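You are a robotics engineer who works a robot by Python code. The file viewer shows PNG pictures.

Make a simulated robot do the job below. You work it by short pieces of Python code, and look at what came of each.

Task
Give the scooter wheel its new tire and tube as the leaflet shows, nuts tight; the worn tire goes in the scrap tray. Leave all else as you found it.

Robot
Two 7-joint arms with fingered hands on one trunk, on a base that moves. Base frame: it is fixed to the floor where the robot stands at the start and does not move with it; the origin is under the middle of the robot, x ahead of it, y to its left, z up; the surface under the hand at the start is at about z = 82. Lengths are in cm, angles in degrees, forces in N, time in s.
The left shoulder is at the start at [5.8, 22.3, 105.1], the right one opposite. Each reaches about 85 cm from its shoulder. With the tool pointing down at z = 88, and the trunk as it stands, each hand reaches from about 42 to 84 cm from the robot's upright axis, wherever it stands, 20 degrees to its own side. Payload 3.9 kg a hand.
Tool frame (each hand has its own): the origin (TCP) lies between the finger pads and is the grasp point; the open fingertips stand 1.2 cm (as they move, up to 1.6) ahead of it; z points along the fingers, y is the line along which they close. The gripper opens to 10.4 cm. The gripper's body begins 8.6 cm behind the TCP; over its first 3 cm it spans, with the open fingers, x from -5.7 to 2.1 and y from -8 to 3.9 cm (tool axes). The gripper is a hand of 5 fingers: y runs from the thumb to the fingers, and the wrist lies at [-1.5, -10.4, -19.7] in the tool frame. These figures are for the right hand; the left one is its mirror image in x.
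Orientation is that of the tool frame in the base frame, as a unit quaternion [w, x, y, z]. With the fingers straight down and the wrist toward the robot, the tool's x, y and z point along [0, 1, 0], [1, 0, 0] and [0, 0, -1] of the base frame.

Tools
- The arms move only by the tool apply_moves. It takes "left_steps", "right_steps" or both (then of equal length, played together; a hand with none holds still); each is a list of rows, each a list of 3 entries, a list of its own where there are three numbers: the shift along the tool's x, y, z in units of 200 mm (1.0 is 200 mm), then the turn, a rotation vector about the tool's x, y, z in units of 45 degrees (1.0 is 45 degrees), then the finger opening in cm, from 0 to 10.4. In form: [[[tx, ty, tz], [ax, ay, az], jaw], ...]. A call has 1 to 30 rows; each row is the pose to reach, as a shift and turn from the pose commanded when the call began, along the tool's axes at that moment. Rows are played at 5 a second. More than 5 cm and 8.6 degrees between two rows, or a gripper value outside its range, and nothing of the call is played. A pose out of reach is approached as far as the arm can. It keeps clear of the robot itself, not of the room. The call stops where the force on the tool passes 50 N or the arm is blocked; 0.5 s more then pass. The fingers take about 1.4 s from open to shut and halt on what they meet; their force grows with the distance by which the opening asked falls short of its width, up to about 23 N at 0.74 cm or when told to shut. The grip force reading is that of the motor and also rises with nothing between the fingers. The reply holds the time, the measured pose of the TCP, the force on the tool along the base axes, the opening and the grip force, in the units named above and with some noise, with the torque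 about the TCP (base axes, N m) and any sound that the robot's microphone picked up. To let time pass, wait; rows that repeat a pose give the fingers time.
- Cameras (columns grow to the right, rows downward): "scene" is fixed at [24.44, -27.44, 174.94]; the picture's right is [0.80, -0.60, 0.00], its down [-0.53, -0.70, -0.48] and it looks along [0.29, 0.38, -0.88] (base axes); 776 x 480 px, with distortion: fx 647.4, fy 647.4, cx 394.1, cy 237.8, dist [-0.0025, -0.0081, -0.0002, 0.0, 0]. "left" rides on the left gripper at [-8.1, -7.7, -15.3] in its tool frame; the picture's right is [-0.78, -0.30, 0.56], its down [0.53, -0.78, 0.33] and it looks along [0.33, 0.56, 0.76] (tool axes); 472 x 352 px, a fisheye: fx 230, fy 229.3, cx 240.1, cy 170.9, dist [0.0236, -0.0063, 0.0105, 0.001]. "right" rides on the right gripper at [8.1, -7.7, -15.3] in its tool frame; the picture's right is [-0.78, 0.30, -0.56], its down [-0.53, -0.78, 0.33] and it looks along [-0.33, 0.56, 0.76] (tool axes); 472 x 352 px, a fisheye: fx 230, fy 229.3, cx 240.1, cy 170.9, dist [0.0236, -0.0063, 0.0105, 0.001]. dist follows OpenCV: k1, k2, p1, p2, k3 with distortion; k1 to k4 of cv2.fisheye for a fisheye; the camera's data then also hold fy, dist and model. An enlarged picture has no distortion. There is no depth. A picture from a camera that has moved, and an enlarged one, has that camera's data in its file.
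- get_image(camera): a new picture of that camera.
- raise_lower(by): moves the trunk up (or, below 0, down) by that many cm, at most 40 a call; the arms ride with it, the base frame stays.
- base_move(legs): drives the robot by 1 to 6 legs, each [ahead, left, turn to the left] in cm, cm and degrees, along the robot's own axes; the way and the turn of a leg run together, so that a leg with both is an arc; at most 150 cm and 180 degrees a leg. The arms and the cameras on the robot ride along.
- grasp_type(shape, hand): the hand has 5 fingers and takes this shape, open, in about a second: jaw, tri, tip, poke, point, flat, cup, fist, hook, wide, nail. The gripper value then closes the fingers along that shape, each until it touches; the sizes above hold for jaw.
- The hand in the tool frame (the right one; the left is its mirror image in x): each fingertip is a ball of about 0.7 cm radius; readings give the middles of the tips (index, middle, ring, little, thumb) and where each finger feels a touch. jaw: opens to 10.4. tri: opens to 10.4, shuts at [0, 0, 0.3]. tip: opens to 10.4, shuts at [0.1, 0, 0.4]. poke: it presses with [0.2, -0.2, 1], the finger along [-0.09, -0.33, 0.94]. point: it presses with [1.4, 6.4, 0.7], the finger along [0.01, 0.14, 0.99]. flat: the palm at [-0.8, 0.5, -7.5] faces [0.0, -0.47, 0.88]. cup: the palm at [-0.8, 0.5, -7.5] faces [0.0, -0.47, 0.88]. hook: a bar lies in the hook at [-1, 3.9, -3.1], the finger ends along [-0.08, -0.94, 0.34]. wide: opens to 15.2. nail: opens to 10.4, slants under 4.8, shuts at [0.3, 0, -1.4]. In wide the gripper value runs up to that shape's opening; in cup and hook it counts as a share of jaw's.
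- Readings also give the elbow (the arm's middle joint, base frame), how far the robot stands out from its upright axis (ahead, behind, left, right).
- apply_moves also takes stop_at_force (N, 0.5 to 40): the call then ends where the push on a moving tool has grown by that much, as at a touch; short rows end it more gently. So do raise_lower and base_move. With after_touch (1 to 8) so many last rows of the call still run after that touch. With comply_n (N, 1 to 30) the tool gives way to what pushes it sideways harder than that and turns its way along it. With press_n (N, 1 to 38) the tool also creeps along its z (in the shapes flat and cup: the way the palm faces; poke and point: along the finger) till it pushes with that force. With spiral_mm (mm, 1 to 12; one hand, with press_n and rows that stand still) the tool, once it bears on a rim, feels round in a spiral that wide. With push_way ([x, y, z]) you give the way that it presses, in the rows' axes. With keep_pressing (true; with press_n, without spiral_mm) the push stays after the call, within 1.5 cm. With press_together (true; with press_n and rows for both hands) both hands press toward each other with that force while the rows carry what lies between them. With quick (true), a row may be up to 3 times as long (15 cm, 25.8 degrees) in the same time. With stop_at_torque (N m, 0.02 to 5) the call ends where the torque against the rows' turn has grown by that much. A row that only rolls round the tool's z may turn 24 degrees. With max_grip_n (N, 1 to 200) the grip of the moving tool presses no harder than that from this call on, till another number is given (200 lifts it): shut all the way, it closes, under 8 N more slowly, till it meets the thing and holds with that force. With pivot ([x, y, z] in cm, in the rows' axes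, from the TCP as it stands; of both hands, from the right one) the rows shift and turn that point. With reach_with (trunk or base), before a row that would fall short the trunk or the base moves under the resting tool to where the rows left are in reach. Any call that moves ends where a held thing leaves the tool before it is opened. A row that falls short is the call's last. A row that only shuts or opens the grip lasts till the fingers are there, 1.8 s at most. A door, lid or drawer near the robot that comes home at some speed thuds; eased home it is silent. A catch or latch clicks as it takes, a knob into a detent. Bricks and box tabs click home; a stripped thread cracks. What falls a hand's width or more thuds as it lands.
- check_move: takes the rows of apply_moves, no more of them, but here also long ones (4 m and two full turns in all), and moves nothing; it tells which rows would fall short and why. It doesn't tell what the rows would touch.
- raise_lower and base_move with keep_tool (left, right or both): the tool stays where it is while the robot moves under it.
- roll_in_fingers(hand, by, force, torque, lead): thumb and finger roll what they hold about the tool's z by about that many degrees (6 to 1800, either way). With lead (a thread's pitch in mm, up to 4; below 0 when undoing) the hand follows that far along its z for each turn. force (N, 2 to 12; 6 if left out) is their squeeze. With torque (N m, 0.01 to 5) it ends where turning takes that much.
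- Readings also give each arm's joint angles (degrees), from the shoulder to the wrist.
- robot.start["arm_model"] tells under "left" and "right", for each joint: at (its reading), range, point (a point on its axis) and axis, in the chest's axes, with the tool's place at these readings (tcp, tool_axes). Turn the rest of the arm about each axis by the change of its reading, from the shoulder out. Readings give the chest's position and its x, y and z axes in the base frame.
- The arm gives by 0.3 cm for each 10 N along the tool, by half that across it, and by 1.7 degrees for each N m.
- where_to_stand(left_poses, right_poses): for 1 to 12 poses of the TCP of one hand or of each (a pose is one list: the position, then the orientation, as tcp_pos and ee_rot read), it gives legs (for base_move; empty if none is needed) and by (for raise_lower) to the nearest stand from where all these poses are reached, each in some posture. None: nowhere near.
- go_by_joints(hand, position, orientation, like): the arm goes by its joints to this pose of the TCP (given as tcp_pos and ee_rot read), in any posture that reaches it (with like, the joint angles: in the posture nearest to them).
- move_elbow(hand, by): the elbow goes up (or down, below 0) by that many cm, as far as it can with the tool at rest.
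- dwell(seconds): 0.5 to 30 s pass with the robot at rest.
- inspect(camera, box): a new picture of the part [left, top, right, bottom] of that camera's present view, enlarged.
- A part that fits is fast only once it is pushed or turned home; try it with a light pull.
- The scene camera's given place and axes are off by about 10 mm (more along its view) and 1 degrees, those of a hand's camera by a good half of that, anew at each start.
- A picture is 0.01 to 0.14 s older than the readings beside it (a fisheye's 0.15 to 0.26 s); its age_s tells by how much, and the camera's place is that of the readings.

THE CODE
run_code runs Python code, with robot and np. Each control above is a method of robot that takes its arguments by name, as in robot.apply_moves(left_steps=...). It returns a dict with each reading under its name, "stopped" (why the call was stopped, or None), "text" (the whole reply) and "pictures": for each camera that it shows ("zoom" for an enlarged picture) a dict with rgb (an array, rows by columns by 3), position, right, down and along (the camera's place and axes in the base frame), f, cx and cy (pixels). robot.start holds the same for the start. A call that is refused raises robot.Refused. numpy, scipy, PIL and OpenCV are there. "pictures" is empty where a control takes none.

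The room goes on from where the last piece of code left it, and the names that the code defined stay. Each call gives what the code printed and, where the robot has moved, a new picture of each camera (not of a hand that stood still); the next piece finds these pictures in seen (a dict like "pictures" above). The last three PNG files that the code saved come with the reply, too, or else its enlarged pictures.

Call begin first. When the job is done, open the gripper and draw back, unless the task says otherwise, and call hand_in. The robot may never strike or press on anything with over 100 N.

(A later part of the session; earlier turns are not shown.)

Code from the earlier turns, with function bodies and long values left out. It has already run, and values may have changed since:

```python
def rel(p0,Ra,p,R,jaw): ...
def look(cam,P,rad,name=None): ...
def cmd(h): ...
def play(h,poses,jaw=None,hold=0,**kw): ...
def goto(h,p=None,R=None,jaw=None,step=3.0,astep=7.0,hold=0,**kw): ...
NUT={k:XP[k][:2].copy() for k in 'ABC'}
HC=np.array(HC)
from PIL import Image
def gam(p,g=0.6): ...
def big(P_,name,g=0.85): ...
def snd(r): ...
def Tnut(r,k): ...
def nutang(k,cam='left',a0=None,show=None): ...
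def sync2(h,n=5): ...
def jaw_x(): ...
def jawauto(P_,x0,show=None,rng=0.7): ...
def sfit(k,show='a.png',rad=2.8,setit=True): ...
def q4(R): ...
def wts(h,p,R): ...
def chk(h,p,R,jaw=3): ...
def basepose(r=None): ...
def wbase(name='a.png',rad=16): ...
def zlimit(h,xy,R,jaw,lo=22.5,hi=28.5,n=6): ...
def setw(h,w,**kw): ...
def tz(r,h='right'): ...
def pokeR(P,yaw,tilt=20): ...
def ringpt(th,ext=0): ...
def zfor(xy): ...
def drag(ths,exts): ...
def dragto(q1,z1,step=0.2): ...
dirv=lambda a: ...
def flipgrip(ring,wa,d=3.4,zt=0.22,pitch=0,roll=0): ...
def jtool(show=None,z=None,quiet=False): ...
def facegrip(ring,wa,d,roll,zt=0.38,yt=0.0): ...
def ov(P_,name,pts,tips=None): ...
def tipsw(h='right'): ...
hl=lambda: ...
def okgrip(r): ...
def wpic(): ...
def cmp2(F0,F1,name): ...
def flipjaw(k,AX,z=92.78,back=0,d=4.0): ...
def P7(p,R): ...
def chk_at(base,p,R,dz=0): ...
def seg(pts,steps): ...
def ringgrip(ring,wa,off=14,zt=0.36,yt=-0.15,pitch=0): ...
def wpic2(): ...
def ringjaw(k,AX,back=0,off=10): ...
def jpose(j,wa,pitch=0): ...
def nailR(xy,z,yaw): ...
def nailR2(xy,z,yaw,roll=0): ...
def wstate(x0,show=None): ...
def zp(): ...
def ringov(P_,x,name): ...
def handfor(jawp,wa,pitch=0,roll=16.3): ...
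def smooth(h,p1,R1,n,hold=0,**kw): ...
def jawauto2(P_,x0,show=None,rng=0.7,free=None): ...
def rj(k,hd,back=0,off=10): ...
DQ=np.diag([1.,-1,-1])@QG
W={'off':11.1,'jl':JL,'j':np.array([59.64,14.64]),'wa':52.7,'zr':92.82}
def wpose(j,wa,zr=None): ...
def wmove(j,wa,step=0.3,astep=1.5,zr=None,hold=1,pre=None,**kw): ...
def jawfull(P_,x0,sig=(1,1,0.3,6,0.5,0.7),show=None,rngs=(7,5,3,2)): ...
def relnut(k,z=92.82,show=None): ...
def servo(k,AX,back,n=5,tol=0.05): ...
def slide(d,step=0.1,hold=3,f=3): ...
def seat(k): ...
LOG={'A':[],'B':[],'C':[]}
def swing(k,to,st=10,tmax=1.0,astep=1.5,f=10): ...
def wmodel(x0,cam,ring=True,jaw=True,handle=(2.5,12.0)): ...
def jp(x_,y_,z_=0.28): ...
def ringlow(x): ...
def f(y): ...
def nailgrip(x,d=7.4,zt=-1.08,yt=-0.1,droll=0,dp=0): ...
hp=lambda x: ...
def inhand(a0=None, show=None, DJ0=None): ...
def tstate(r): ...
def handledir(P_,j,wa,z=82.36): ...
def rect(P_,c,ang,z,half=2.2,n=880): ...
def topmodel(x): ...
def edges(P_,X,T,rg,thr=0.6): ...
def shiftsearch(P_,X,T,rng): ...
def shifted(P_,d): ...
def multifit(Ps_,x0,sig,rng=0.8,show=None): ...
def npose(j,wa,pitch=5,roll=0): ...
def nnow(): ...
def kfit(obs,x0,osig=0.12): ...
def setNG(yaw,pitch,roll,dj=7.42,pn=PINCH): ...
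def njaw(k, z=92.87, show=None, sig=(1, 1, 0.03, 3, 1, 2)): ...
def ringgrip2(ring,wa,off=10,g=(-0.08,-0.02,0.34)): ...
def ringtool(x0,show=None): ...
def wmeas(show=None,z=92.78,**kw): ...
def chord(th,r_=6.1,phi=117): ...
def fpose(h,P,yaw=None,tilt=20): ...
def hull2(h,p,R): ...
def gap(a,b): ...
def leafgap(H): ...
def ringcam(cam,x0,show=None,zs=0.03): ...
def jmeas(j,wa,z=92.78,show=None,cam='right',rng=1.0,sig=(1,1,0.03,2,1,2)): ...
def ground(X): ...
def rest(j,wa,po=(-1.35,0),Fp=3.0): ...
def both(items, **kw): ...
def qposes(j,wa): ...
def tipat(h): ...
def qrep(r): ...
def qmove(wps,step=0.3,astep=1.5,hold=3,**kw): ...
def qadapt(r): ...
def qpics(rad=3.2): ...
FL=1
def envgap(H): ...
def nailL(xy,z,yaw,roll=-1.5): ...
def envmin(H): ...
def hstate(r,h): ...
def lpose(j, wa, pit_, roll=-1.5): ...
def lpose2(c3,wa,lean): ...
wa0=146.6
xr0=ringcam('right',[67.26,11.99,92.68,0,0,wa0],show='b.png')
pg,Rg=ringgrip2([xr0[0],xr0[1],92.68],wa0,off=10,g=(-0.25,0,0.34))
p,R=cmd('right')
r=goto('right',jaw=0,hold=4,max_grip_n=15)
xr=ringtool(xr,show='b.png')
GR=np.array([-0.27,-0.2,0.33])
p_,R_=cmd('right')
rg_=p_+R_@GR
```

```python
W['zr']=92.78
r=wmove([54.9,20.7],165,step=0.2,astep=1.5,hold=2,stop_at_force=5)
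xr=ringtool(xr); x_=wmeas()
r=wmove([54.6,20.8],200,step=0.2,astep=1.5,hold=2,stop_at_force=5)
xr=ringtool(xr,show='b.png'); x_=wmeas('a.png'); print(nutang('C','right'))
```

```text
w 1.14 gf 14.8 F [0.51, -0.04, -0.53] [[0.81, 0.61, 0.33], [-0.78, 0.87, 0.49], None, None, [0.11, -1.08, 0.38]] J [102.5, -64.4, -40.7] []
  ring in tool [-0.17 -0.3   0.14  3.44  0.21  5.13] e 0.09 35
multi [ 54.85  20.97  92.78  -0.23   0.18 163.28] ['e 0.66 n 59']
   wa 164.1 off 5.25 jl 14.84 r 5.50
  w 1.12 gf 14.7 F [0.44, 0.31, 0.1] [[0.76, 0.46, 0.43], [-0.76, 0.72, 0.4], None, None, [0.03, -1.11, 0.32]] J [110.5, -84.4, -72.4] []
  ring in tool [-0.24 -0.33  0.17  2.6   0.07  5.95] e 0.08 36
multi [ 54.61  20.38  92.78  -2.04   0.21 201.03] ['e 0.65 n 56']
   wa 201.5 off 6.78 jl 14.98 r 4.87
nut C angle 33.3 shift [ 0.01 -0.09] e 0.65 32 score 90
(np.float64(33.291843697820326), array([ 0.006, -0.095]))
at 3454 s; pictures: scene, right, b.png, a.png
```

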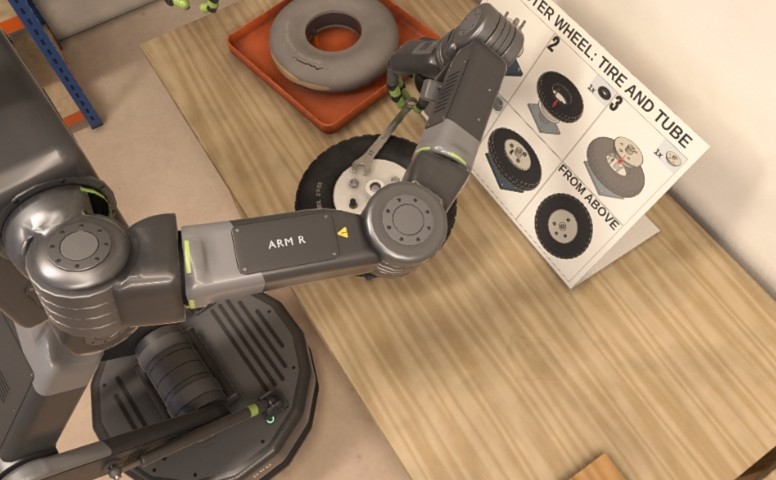

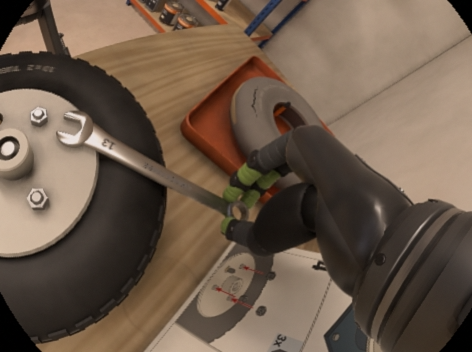

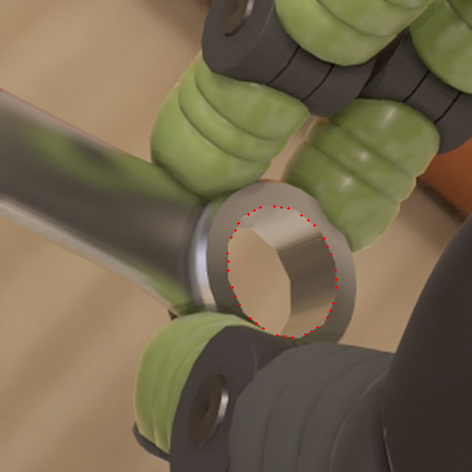

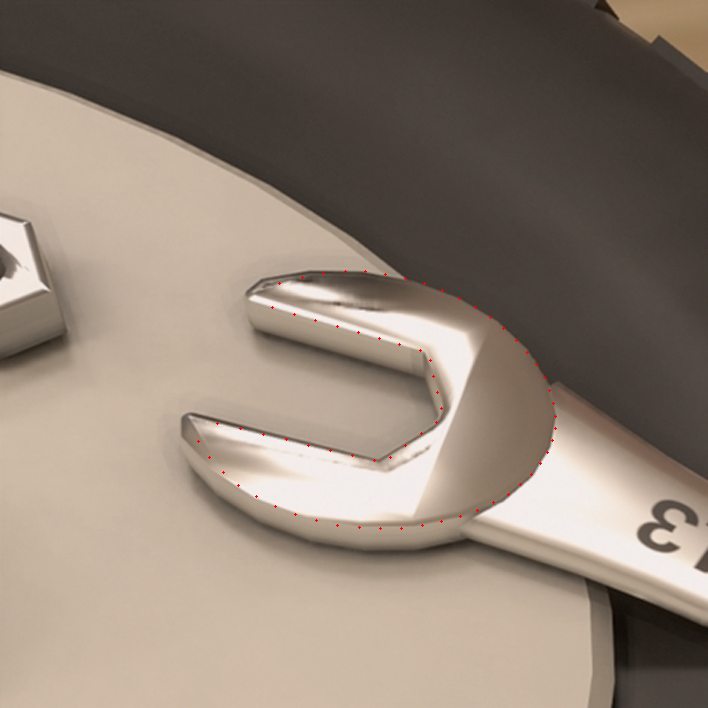

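```python
am=robot.start['arm_model']['right']
print([ (j['range']) for j in am['joints']] if 'joints' in am else am)
print(r['right_joint angles'],r['right_elbow'],r['chest position'], r['right joints allow a turn about the tool\'s z of'])
p0,Ra=cmd('right')
rows=[rel(p0,Ra,*wpose(np.array(NUT['C'][:2])-2.6*dirv(w_+15),w_),0) for w_ in np.arange(205,290,5)]
print(robot.check_move(right_steps=rows)['text'][:900])
```

```text
{'at': [103.22, 34.41, -57.77, 102.02, -115.02, 105.8, -123.72], 'range': [[-66.0, 170.0], [-23.0, 147.0], [-147.0, 147.0], [2.0, 144.0], [-164.0, 164.0], [-115.0, 115.0], [-172.0, 172.0]], 'point': [[3.75, -15.42, 0.02], [3.75, -22.37, 0.02], [11.64, -27.92, 1.89], [30.74, -39.49, 7.51], [34.07, -32.56, 13.72], [37.51, -16.11, 25.57], [41.52, -16.11, 21.8]], 'axis': [[0.0001, -1.0, -0.0006], [0.2309, 0.0006, -0.973], [0.8028, -0.5651, 0.1901], [-0.4885, -0.4405, 0.7532], [0.1672, 0.8, 0.5763], [-0.5695, 0.5555, -0.6059], [0.7289, 0.0005, -0.6846]], 'slides': [False, False, False, False, False, False, False], 'tcp': [51.15, -14.6, 7.91], 'tool_axes': [[0.0, 1.0, 0.0007], [0.9854, -0.0001, 0.1701], [0.1701, 0.0007, -0.9854]]}
[79.4, 25.3, -70.1, 60.5, 110.5, -84.4, -72.4] [46.27, 0.64, 109.83] [12.72, 35.3, 116.22] [240.0, -50.0]
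every row is in reach
right fingertips at the last pose, as now bent (base frame): [[45.9, 34.1, 92.6], [45.2, 35.8, 92.6], [47.1, 37.8, 99.5], [47.1, 39.0, 100.0], [48.2, 35.4, 92.6]]
at 3454 s; pictures: scene
```

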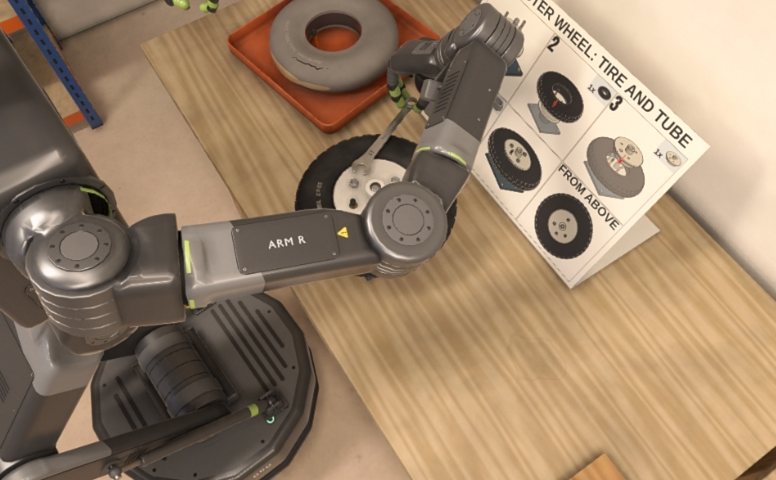

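```python
pp,RR=fpose('left',[45,64,108],-50,10); print(chk('left',pp,RR))
r=goto('left',pp,RR,step=2.5,astep=6,hold=0)
Cn=np.array(NUT['C'][:2])
for w_ in (220,240,258.3):
    r=wmove(Cn-2.55*dirv(w_+15),w_,step=0.15,astep=1.5,hold=2,stop_at_force=5)
    xr=ringtool(xr); x_=wmeas()
N,an=relnut('C',show='a.png')
```

```text
OK
  w 1.12 gf 15.0 F [0.29, -0.2, 0.08] [[0.89, 0.48, 0.45], [-0.75, 0.93, 0.4], None, None, [0.02, -1.12, 0.17]] J [110.9, -92.4, -81.3] []
  ring in tool [-0.21 -0.31  0.17  2.22  0.53  6.54] e 0.13 32
multi [ 53.51  20.59  92.78   0.74   0.72 221.39] ['e 0.53 n 57']
   wa 221.1 off 7.87 jl 15.22 r 4.98
  w 1.24 gf 15.0 F [-0.15, -0.38, -0.29] [[0.81, 0.57, 0.26], [-0.77, 0.98, 0.45], None, None, [0.1, -1.05, 0.3]] J [112.0, -98.7, -89.3] []
  ring in tool [-0.14 -0.31  0.14  2.42 -0.03  6.65] e 0.03 35
multi [ 52.53  21.47  92.78  -0.09  -0.34 238.47] ['e 0.53 n 56']
   wa 239.2 off 7.06 jl 15.19 r 5.96
  w 1.23 gf 15.3 F [0.07, 0.38, 0.04] [[0.7, 0.78, 0.32], [-0.59, 0.89, 0.35], None, None, [0.12, -0.93, 0.31]] J [115.3, -102.6, -96.1] []
  ring in tool [-0.09 -0.25  0.12  3.29 -0.12  7.12] e 0.05 31
multi [ 51.85  21.38  92.78   0.9    0.05 258.71] ['e 0.73 n 60']
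   wa 258.2 off 6.93 jl 15.23 r 6.04
nut C angle 34.0 shift [ 0.1  -0.12] e 1.07 30 score 89
multi [ 51.88  21.39  92.81   1.2   -0.   258.69] ['e 0.67 n 60']
   wa 258.3 off 7.02 jl 15.22 r 6.03
   AX 273.3 (mod60 33.3) nut 34.0 along 2.64 lateral 0.11
at 3466 s; pictures: scene, right, left, a.png
```

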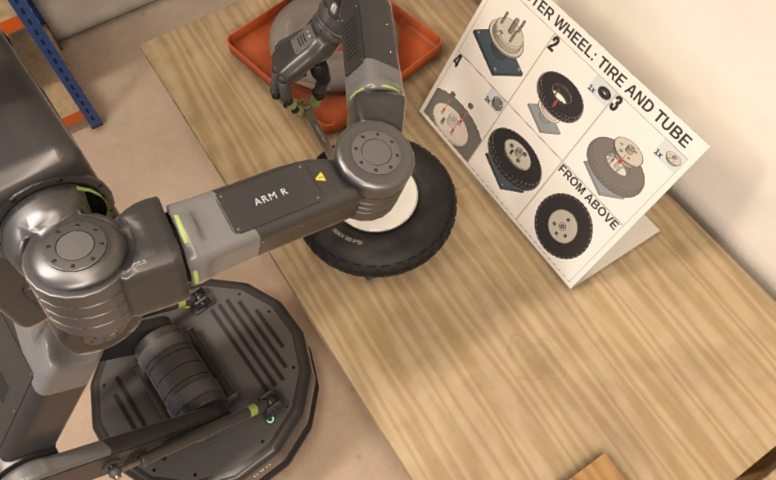

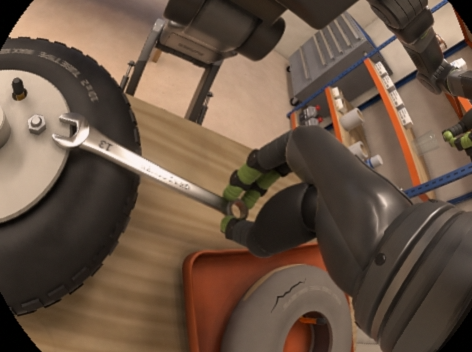

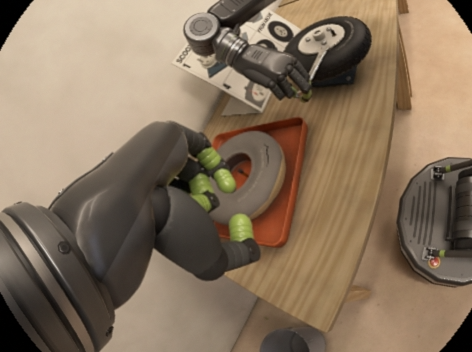

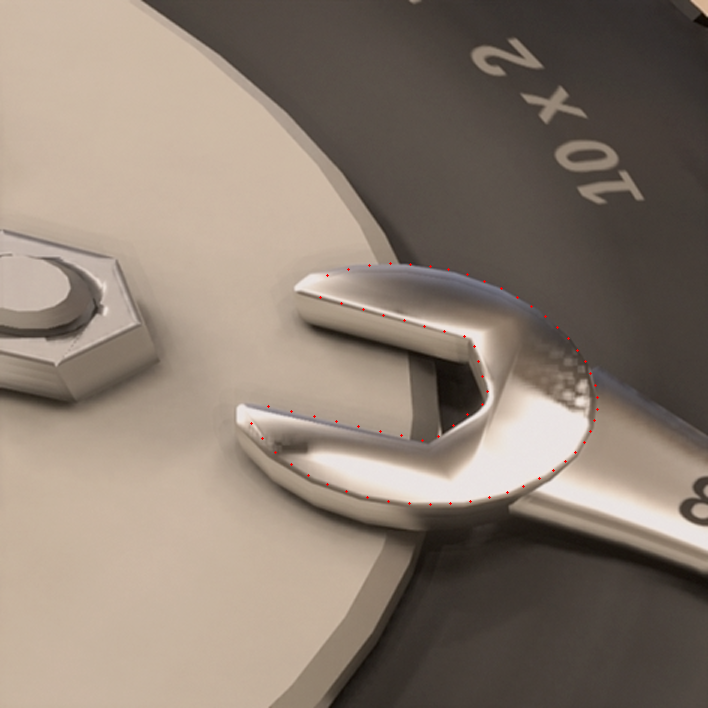

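```python
AX=273.5
r=slide(0.8*dirv(AX)+0.05*dirv(AX+90),f=4)
N,an=relnut('C',show='a.png')
```

```text
moved [-0.09 -0.69 -0.16] w 1.22 F [0.34, 4.31, 0.07] [[0.72, 0.56, 0.29], [-0.66, 0.94, 0.43], None, None, [0.02, -0.95, 0.23]] stopped in row 11 (right hand): the force on the tool changed by as much as was asked; the commanded pose now lies on the row's line, as far along as the tool got
nut C angle 35.3 shift [ 0.01 -0.14] e 0.71 30 score 89
multi [ 52.49  20.8   92.82   3.26  -0.14 257.89] ['e 0.84 n 33']
   wa 260.8 off 9.54 jl 14.99 r 5.31
   AX 275.8 (mod60 35.8) nut 35.3 along 2.01 lateral -0.64
at 3469 s; pictures: scene, right, a.png
```

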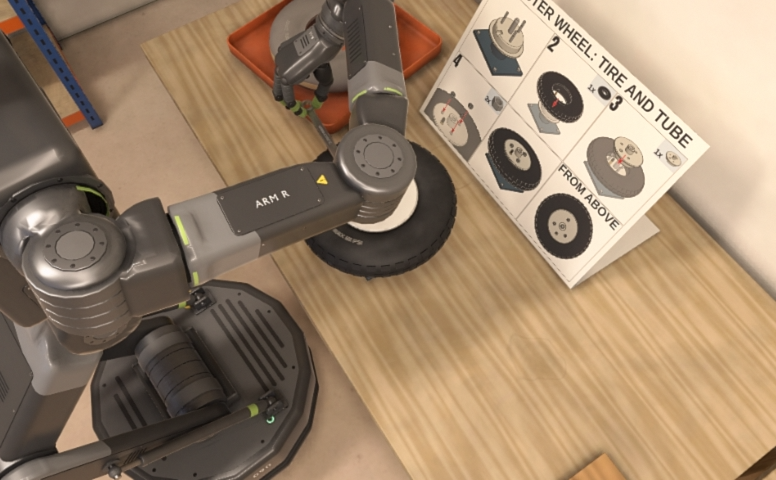

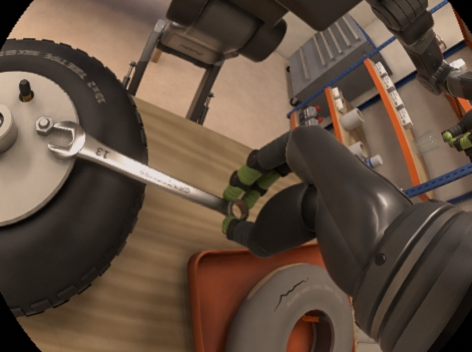

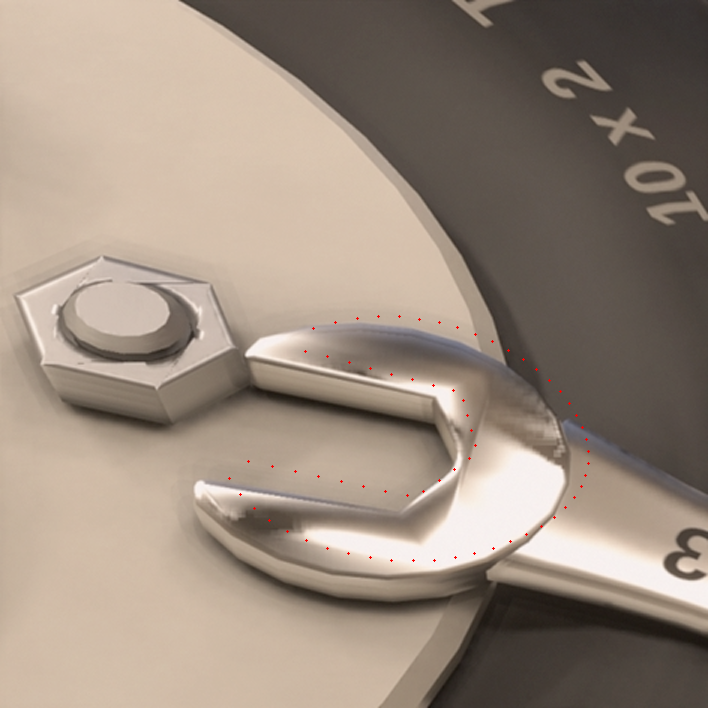

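```python
r=slide(-0.2*dirv(AX),f=5)
x_=wmeas('a.png'); x_=wmeas('a.png'); xr=ringtool(xr)
N,an=relnut('C')
```

```text
moved [-0.01  0.2   0.  ] w 1.24 F [-0.45, -0.27, -0.06] [[0.56, 0.53, 0.24], [-0.77, 0.85, 0.47], None, None, [0.05, -1.08, 0.3]] None
multi [ 51.71  21.03  92.8   -9.92  -0.17 261.84] ['e 0.73 n 40']
   wa 257.9 off 6.67 jl 15.10 r 5.74
multi [ 51.57  21.06  92.78  -0.66   0.03 256.75] ['e 0.77 n 58']
   wa 257.4 off 6.10 jl 15.10 r 5.82
  ring in tool [-0.21 -0.36  0.15  2.47  0.11  5.95] e 0.02 36
nut C angle 34.1 shift [ 0.09 -0.15] e 0.85 32 score 90
multi [ 51.59  21.06  92.82  -0.46   0.06 256.91] ['e 0.78 n 60']
   wa 257.5 off 6.19 jl 15.09 r 5.82
   AX 272.5 (mod60 32.5) nut 34.1 along 2.36 lateral 0.44
at 3470 s; pictures: scene, a.png
```

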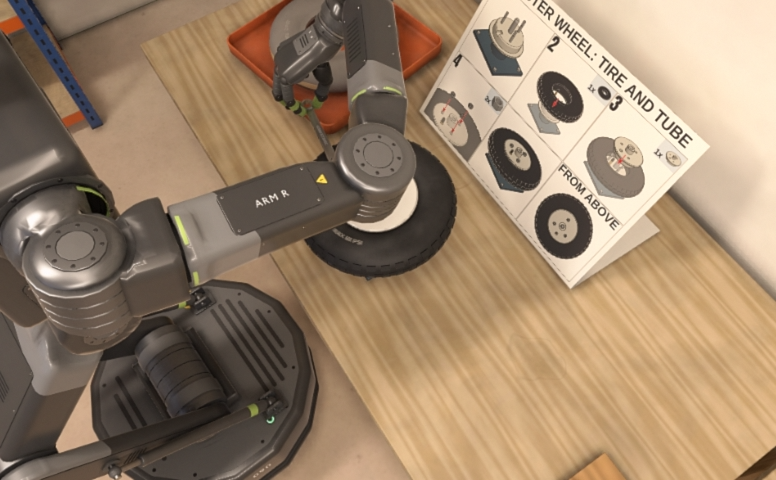

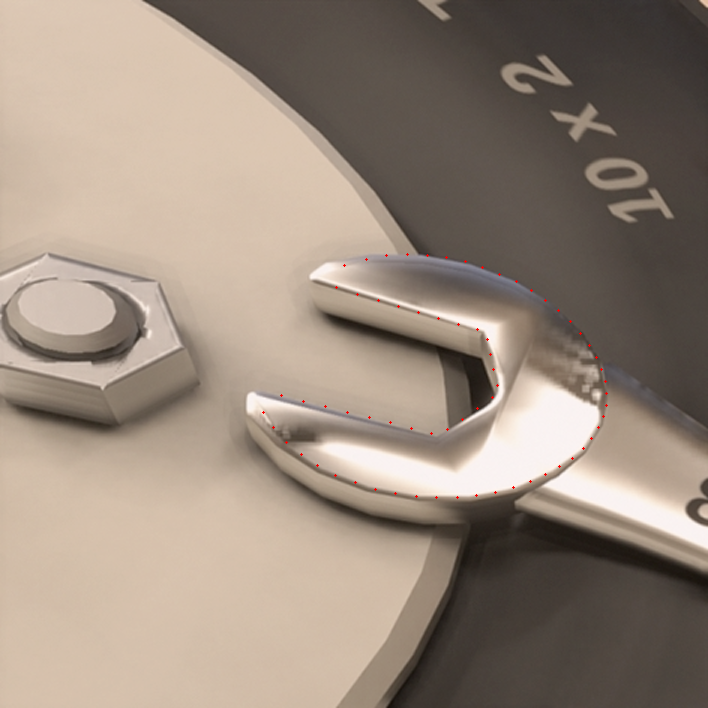

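```python
import io,contextlib
def quiet(f,*a,**k):
    with contextlib.redirect_stdout(io.StringIO()): return f(*a,**k)
def rel2(k,z=92.82,show=None,N=None):
    if N is None:
        an,sh=quiet(nutang,k,'right'); N=np.array(NUT[k][:2])+sh
    quiet(wmeas,None,z=z); x_=quiet(wmeas,show,z=z); AX_=x_[5]+15*FL; v=N-W['j']
    return N,v@dirv(AX_),v@dirv(AX_+90),AX_,x_
def creep(k,AX,stop_al,d=0.15,n=10,g=0.7,N=None,f=4,tol=0.13):
    for i in range(n):
        N,al,lat,AX_,x_=rel2(k,N=N)
        print('al %.2f lat %.2f AX %.1f roll %.1f off %.1f jl %.2f'%(al,lat,AX_,x_[3],W['off'],W['jl']),end=' | ')
        if al<stop_al+0.03 and abs(lat)<tol: print(); break
        fw=min(d,al-stop_al) if abs(lat)<0.25 else 0
        p,R=cmd('right'); dd=fw*dirv(AX)+g*lat*dirv(AX+90)
        r=goto('right',p+np.r_[dd,0],R,step=0.08,hold=3,stop_at_force=f)
        if r['stopped']: sync2('right',3)
        W['j']=W['j']+(cmd('right')[0]-p)[:2]
        F=np.array(r.get('right_mean force',r['right_wrist_force'])); print('Fa %.1f Fl %.1f w %.2f'%(-F[:2]@dirv(AX),F[:2]@dirv(AX+90),r['right_gripper_width']),r['stopped'] and 'STOP')
        if r['stopped']: break
    return N
p,R=cmd('right'); print(p+R@GR)
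r=goto('right',p+[0,0,0.25],R,step=0.1,hold=2); W['zr']=round(float((cmd('right')[0]+R@GR)[2]),2); print(W['zr'])
N=creep('C',AX,1.95,n=7)
_=rel2('C',show='a.png',N=N); print(_[1:4])
```

```text
[54.868 35.797 92.619]
92.87
al 2.42 lat 0.48 AX 271.7 roll -0.1 off 6.4 jl 15.13 | Fa -0.1 Fl 0.1 w 1.23 None
al 2.55 lat 0.52 AX 270.5 roll 0.4 off 5.1 jl 15.08 | Fa -0.2 Fl 0.2 w 1.23 None
al 2.67 lat 0.22 AX 270.1 roll -0.0 off 4.9 jl 15.00 | Fa -0.2 Fl -0.2 w 1.23 None
al 2.40 lat 0.11 AX 269.5 roll 0.2 off 4.9 jl 15.13 | Fa -0.0 Fl 0.3 w 1.10 None
al 2.28 lat 0.07 AX 268.5 roll -0.2 off 4.8 jl 15.11 | Fa 0.2 Fl -0.2 w 1.09 None
al 1.97 lat 0.11 AX 269.6 roll 0.2 off 4.4 jl 15.29 | 
(np.float64(1.9919519868892468), np.float64(0.004988820874751363), np.float64(272.21235763680454))
at 3479 s; pictures: scene, right, a.png
```

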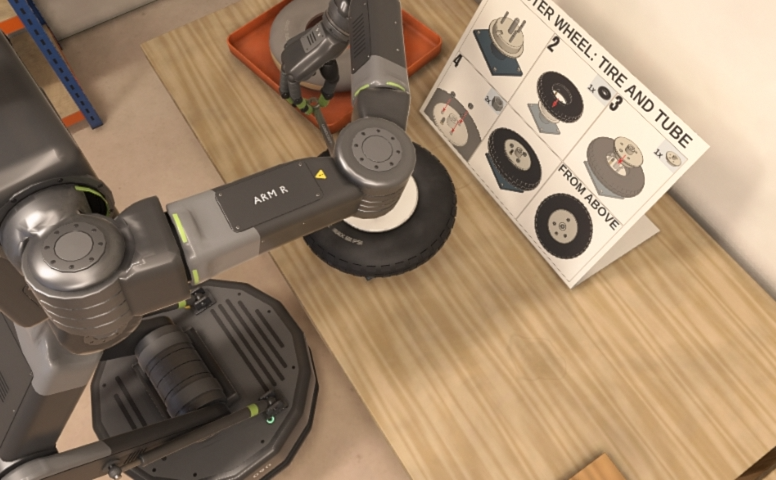

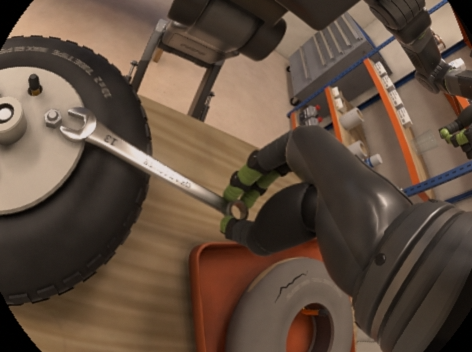

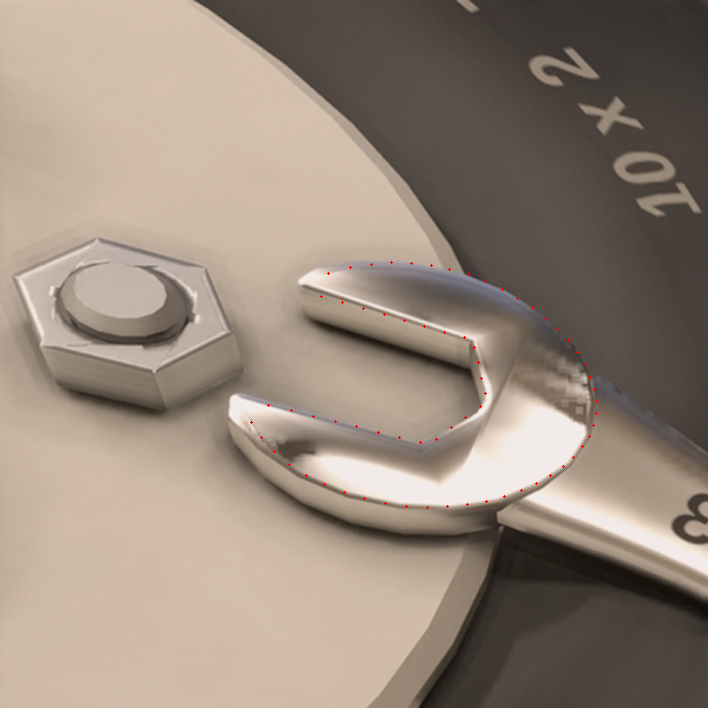

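```python
N=creep('C',AX,1.0,d=0.2,n=6,N=N,g=0.5)
P_=look('right',[*NUT['C'][:2],93.0],2.8); big(P_,'a.png')
```

```text
al 1.95 lat 0.03 AX 270.7 roll -0.7 off 4.6 jl 15.31 | Fa 0.3 Fl -0.4 w 1.09 None
al 1.99 lat 0.29 AX 268.6 roll 0.7 off 3.6 jl 15.12 | Fa -0.1 Fl -0.3 w 1.10 None
al 2.02 lat -0.10 AX 269.0 roll 1.8 off 4.4 jl 15.06 | Fa 0.5 Fl 0.4 w 1.10 None
al 1.72 lat -0.36 AX 273.0 roll -0.1 off 5.1 jl 15.09 | Fa 0.4 Fl -0.0 w 1.10 None
al 1.70 lat -0.09 AX 268.1 roll 0.1 off 5.4 jl 15.11 | Fa -0.1 Fl -0.1 w 1.09 None
al 1.61 lat 0.03 AX 270.3 roll 1.1 off 4.7 jl 15.03 | Fa -0.2 Fl 0.2 w 1.11 None
at 3488 s; pictures: scene, right, a.png
```

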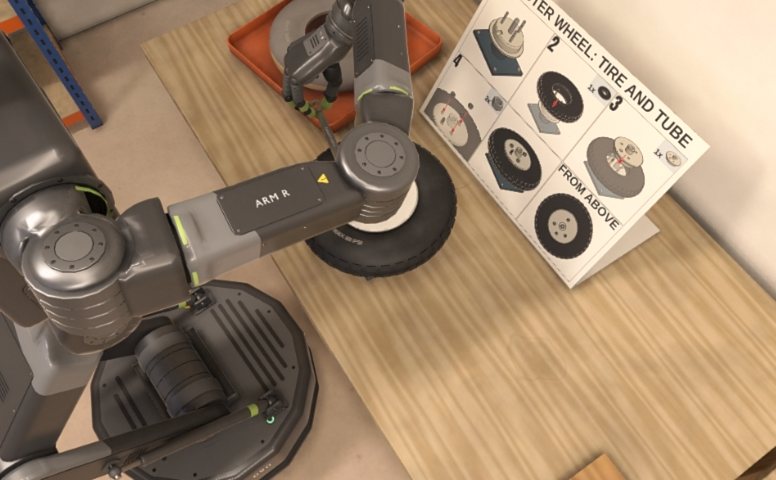

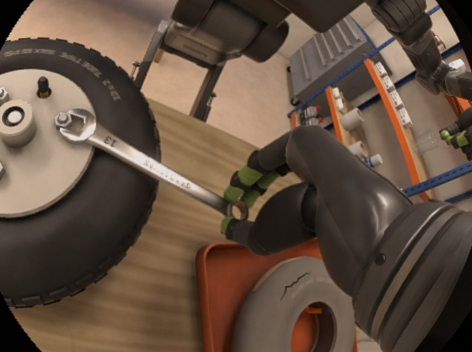

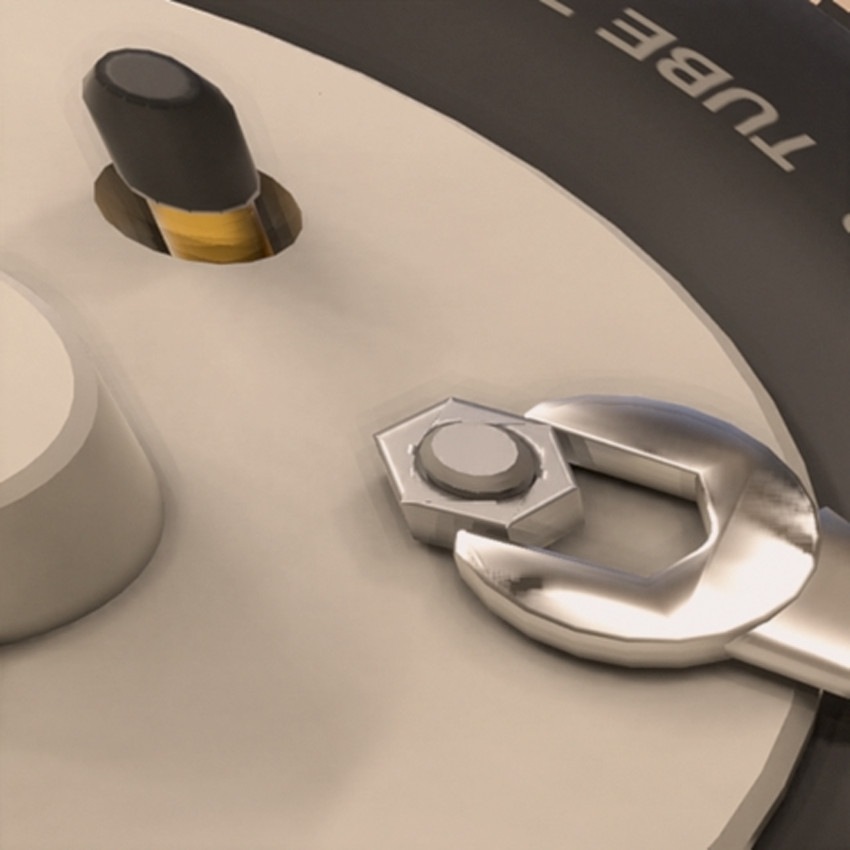

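```python
r=slide(1.45*dirv(AX-1),f=3.5)
N,al,lat,AX_,x_=rel2('C',N=None); print(al,lat,AX_); xr=ringtool(xr)
P_=look('right',[*NUT['C'][:2],93.0],2.8); big(P_,'a.png')
```

```text
moved [ 0.15 -1.23  0.06] w 1.21 F [0.9, 2.1, 0.6] [[0.75, 0.5, 0.47], [-0.89, 0.88, 0.45], None, None, [-0.14, -1.08, 0.33]] stopped in row 15 (right hand): the force on the tool changed by as much as was asked; the commanded pose now lies on the row's line, as far along as the tool got
0.1938506520522955 -0.08333365767988211 269.899600152781
  ring in tool [-0.27 -0.32  0.13  3.55  1.34  4.58] e 0.04 34
at 3491 s; pictures: scene, right, a.png
```

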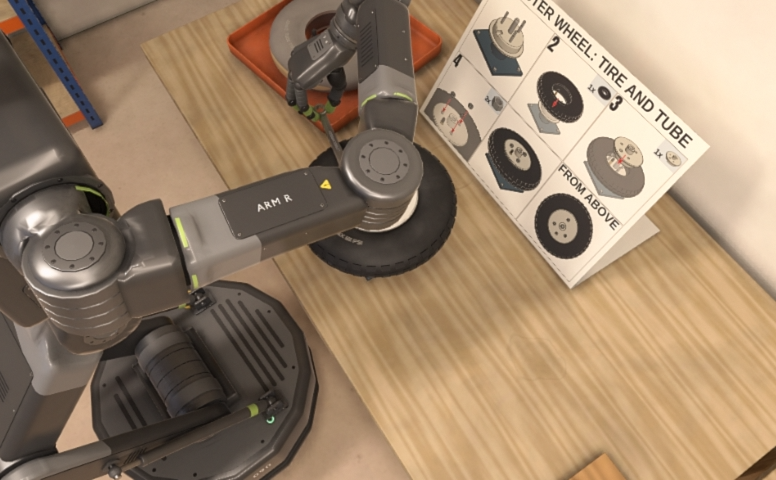

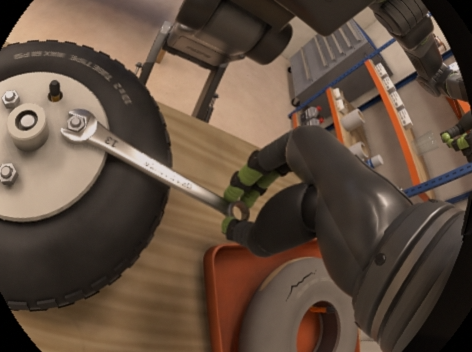

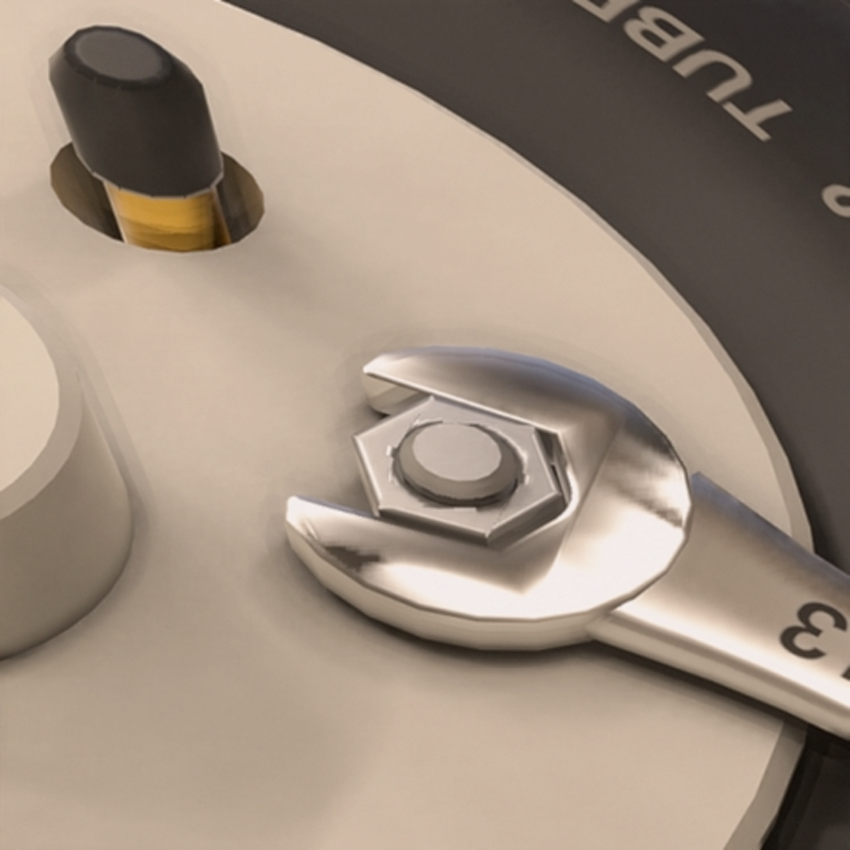

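```python
def swing2(k,to,st=10,tmax=1.0,astep=1.5,f=10,fa=2.0):
    global xr
    while W['wa']>to+0.01:
        wa=max(to,W['wa']-st); w0=W['wa']; n=int(np.ceil((w0-wa)/astep))
        r=play('right',[wpose(W['j'],w0+(wa-w0)*(i+1)/n) for i in range(n)],None,3,stop_at_force=f)
        if r['stopped']: print('STOPPED',r['stopped'],r['right_wrist_force']); sync2('right',3); seat(k); return r
        W['wa']=wa; F=np.array(r['right_mean force']); T=Tnut(r,k); LOG[k].append((wa,T)); Fa=-F[:2]@dirv(wa)
        x_=quiet(ringtool,xr); xr=x_
        print('wa %.0f T %.2f Ft %.2f Fa %.2f Fz %.2f w %.2f gf %.1f'%(wa,T,F[:2]@dirv(wa-90),Fa,F[2],r['right_gripper_width'],r['right_gripper_force']),'ring',x_.round(2)[[0,1,2,3,5]],'jl %.2f'%W['jl'],r['right_joint angles'][5:],snd(r))
        W['jl']+=float(np.clip((Fa-fa)*0.03,-0.06,0.1))
        if snd(r) or T>tmax or r['right_gripper_width']<0.9 or x_[0]>0.2 or x_[0]<-0.55: break
    return r
seat('C'); LOG.setdefault('C',[])
r=swing2('C',215)
```

```text
{'off': np.float64(3.431421464508503), 'jl': np.float64(15.026789974724897), 'j': array([52.042, 18.872]), 'wa': np.float64(254.80585734833556), 'zr': 92.87}
wa 245 T -0.03 Ft -0.07 Fa 2.88 Fz -0.23 w 1.18 gf 15.0 ring [-0.26 -0.34  0.12  3.46  4.28] jl 15.03 [-101.1, -95.4] []
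wa 235 T 0.00 Ft -0.23 Fa 1.34 Fz -0.64 w 1.18 gf 15.0 ring [-0.24 -0.33  0.15  3.26  4.11] jl 15.05 [-98.1, -91.5] []
wa 225 T 0.02 Ft 0.40 Fa 2.74 Fz -0.33 w 1.18 gf 15.3 ring [-0.25 -0.32  0.16  2.9   4.43] jl 15.03 [-93.5, -86.7] []
wa 215 T 0.08 Ft 0.26 Fa 2.70 Fz -0.54 w 1.18 gf 15.1 ring [-0.24 -0.32  0.16  3.01  3.58] jl 15.06 [-89.4, -81.1] []
at 3500 s; pictures: scene, right, 6020_zoom.png, 6022_zoom.png, 6024_zoom.png
```

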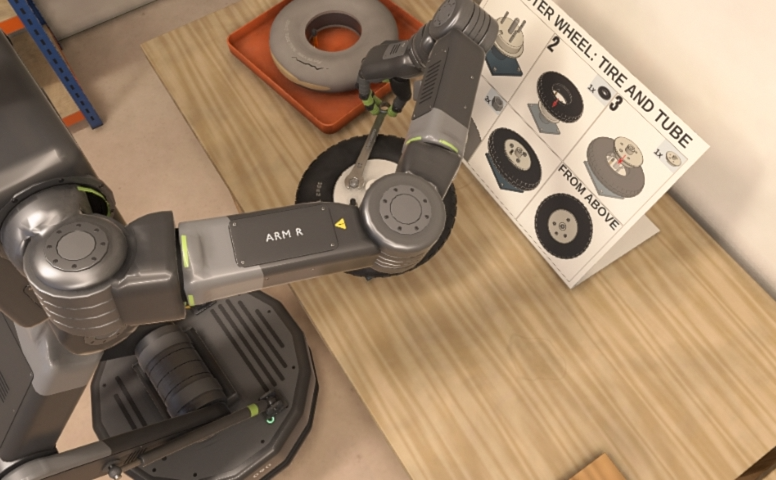

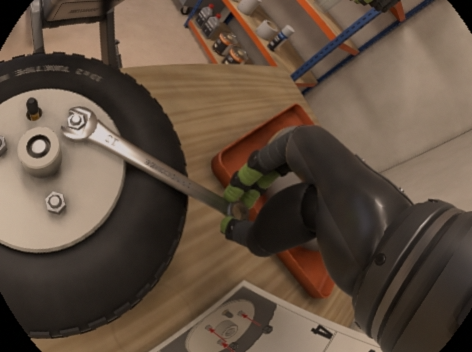

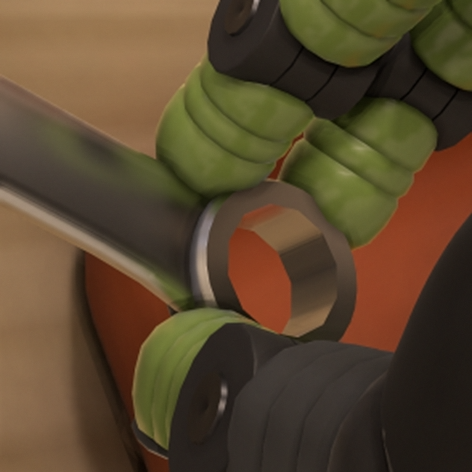

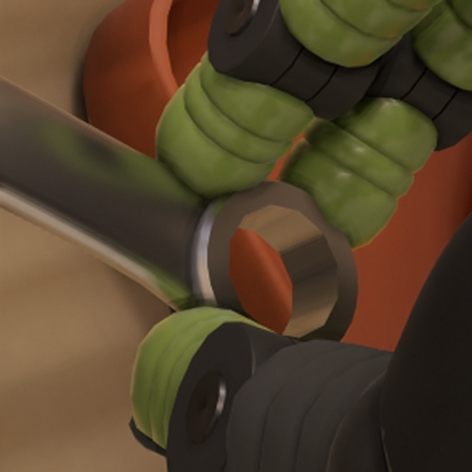

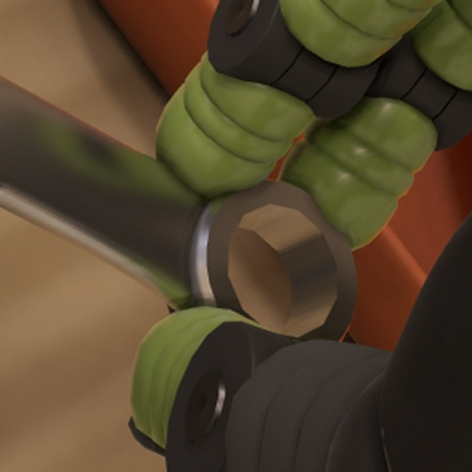

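```python
r=swing2('C',161)
P_=look('right',[*NUT['C'][:2],93.0],3.5); Image.fromarray(gam(P_,0.85)).save('a.png')
```

```text
wa 205 T 0.14 Ft 0.76 Fa 3.41 Fz -0.40 w 1.25 gf 15.1 ring [-0.25 -0.32  0.14  2.73  3.41] jl 15.08 [-85.1, -75.1] []
wa 195 T 0.08 Ft 0.63 Fa 1.36 Fz -0.13 w 1.18 gf 15.0 ring [-0.22 -0.32  0.17  3.08  3.35] jl 15.12 [-79.3, -69.0] []
wa 185 T 0.17 Ft 1.31 Fa 1.46 Fz -0.53 w 1.18 gf 15.0 ring [-0.24 -0.32  0.16  3.08  3.72] jl 15.10 [-74.2, -61.6] []
wa 175 T 0.19 Ft 1.17 Fa 2.02 Fz -0.53 w 1.19 gf 15.6 ring [-0.2  -0.32  0.17  2.64  3.35] jl 15.08 [-69.2, -53.0] []
wa 165 T 0.26 Ft 1.66 Fa 2.60 Fz -0.35 w 1.18 gf 15.0 ring [-0.26 -0.26  0.25  3.09  3.05] jl 15.08 [-63.0, -44.2] []
wa 161 T 0.30 Ft 1.82 Fa 1.76 Fz -0.49 w 1.18 gf 14.8 ring [-0.24 -0.26  0.25  2.89  2.79] jl 15.10 [-60.8, -40.1] []
at 3513 s; pictures: scene, right, a.png
```

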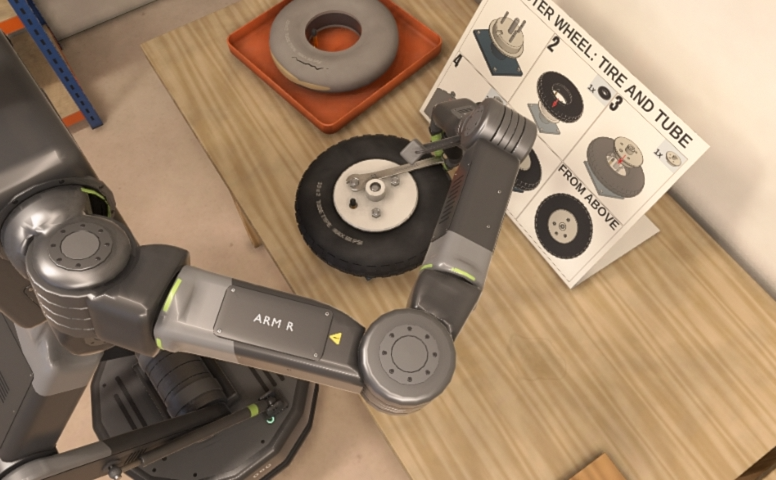

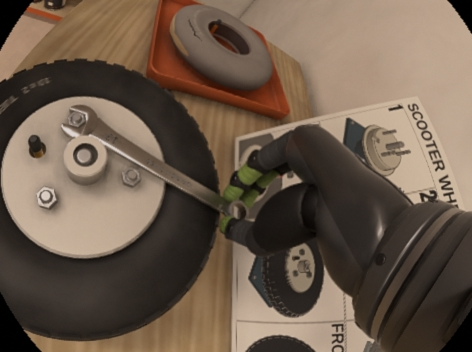

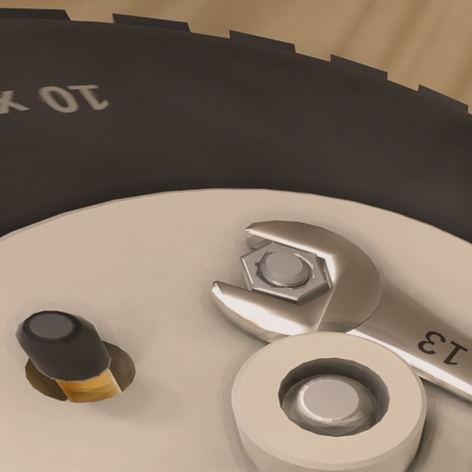

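```python
def release(k,back=2.35,db=4):
    global xr
    W['jl']+=0.06
    r=wmove(W['j'],W['wa']+db,astep=1,hold=3,stop_at_force=6)
    AX=W['wa']+15
    r=slide(-back*dirv(AX),step=0.12,f=4)
    xr=ringtool(xr); an,sh=nutang(k,'right'); N,al,lat,AX_,x_=rel2(k,N=np.array(NUT[k][:2])+sh); print('al %.2f lat %.2f AX %.1f'%(al,lat,AX_),W)
    return an
an=release('C')
P_=look('right',[*NUT['C'][:2],93.0],4); Image.fromarray(gam(P_,0.85)).save('a.png')
```

```text
w 1.12 gf 15.1 F [1.1, -0.5, -0.3] [[0.8, 0.46, 0.39], [-0.85, 0.79, 0.34], None, None, [0.08, -1.06, 0.33]] J [107.1, -63.4, -44.1] []
  moved [2.35 0.   0.  ] w 1.09 F [0.0, -0.08, -0.23] [[0.79, 0.45, 0.49], [-0.65, 0.96, 0.41], None, None, [0.01, -1.07, 0.26]] None
  ring in tool [-0.21 -0.26  0.29  3.03  0.7   3.41] e 0.23 35
nut C angle 2.7 shift [ 0.06 -0.14] e 0.62 29 score 90
al 2.28 lat -0.53 AX 182.2 {'off': np.float64(5.593462064624362), 'jl': np.float64(15.011896741643987), 'j': array([54.394, 18.285]), 'wa': np.float64(167.16204060011586), 'zr': 92.87}
at 3519 s; pictures: scene, right, a.png
```

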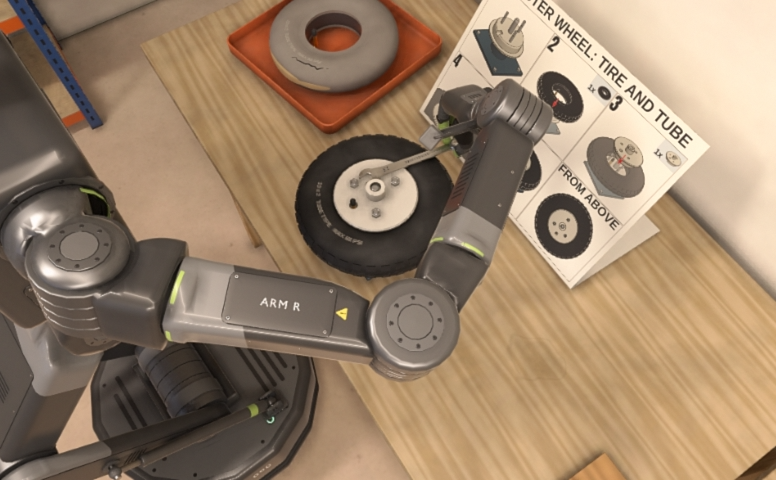

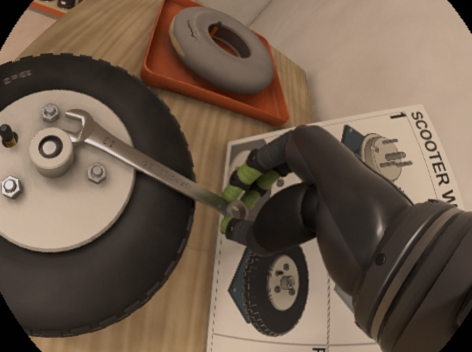

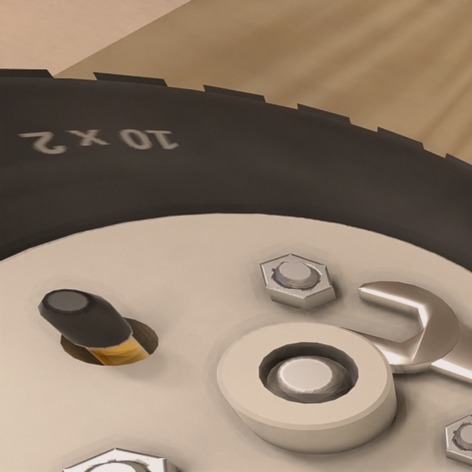

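```python
def orbit(k,to,back=2.45,st=25):
    global xr
    Cn=np.array(NUT[k][:2]); sg=np.sign(to-W['wa']); n=int(np.ceil(abs(to-W['wa'])/st)); w0=W['wa']
    for i in range(n):
        w_=w0+(to-w0)*(i+1)/n
        r=quiet(wmove,Cn-back*dirv(w_+15),w_,step=0.15,astep=1.5,hold=2,stop_at_force=5)
        xr=quiet(ringtool,xr); x_=quiet(wmeas); x_=quiet(wmeas)
        print('wa %.1f'%W['wa'],'j',W['j'].round(2),'r %.2f'%np.linalg.norm(W['j']-HC[:2]),'roll %.1f off %.1f jl %.2f'%(x_[3],W['off'],W['jl']),'ring',xr.round(2)[[0,1,2,3,5]],'w',r['right_gripper_width'],r['right_joint angles'][5:],r['stopped'])
        if r['stopped'] or xr[0]>0.2: break
    return r
W.update(off=4.0,jl=15.05); p_,R_=cmd('right'); Rh=R_@DQ.T; ha=np.degrees(np.arctan2(Rh[1,0],Rh[0,0]))%360; W['wa']=ha+4; W['j']=(p_+R_@GR)[:2]+15.05*dirv(W['wa']); print(W)
p0,Ra=cmd('right')
rows=[rel(p0,Ra,*wpose(np.array(NUT['C'][:2])-2.4*dirv(w_+15),w_),0) for w_ in np.arange(170,296,5)]
print(robot.check_move(right_steps=rows)['text'][:100])
r=orbit('C',287.7,back=2.4)
N,al,lat,AX_,x_=rel2('C',show='a.png'); print(al,lat,AX_)
```

```text
{'off': 4.0, 'jl': 15.05, 'j': array([54.455, 18.701]), 'wa': np.float64(165.5685785354915), 'zr': 92.87}
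every row is in reach
right fingertips at the last pose, as now bent (base frame): [[43.5, 32.8, 92.
wa 192.4 j [54.47 19.3 ] r 3.79 roll -1.3 off 6.4 jl 14.91 ring [-0.17 -0.27  0.26  3.38  5.5 ] w 1.1 [-78.5, -66.9] None
wa 216.4 j [53.61 20.08] r 4.47 roll 1.2 off 8.3 jl 15.27 ring [-0.08 -0.26  0.22  4.05  7.94] w 1.1 [-88.1, -79.3] None
wa 240.2 j [53.09 21.12] r 5.53 roll 1.6 off 9.7 jl 15.12 ring [-0.06 -0.25  0.17  3.75  9.68] w 1.18 [-96.1, -89.2] None
wa 260.7 j [51.01 21.16] r 6.14 roll 1.2 off 7.1 jl 15.30 ring [-0.06 -0.27  0.2   4.87  7.59] w 1.14 [-102.7, -95.5] None
wa 285.6 j [50.17 20.82] r 6.24 roll 0.3 off 5.0 jl 15.20 ring [-0.1  -0.31  0.2   3.77  6.23] w 1.15 [-102.6, -107.9] None
2.788030267414085 0.6772120946320047 300.63029945485107
at 3538 s; pictures: scene, right, a.png
```

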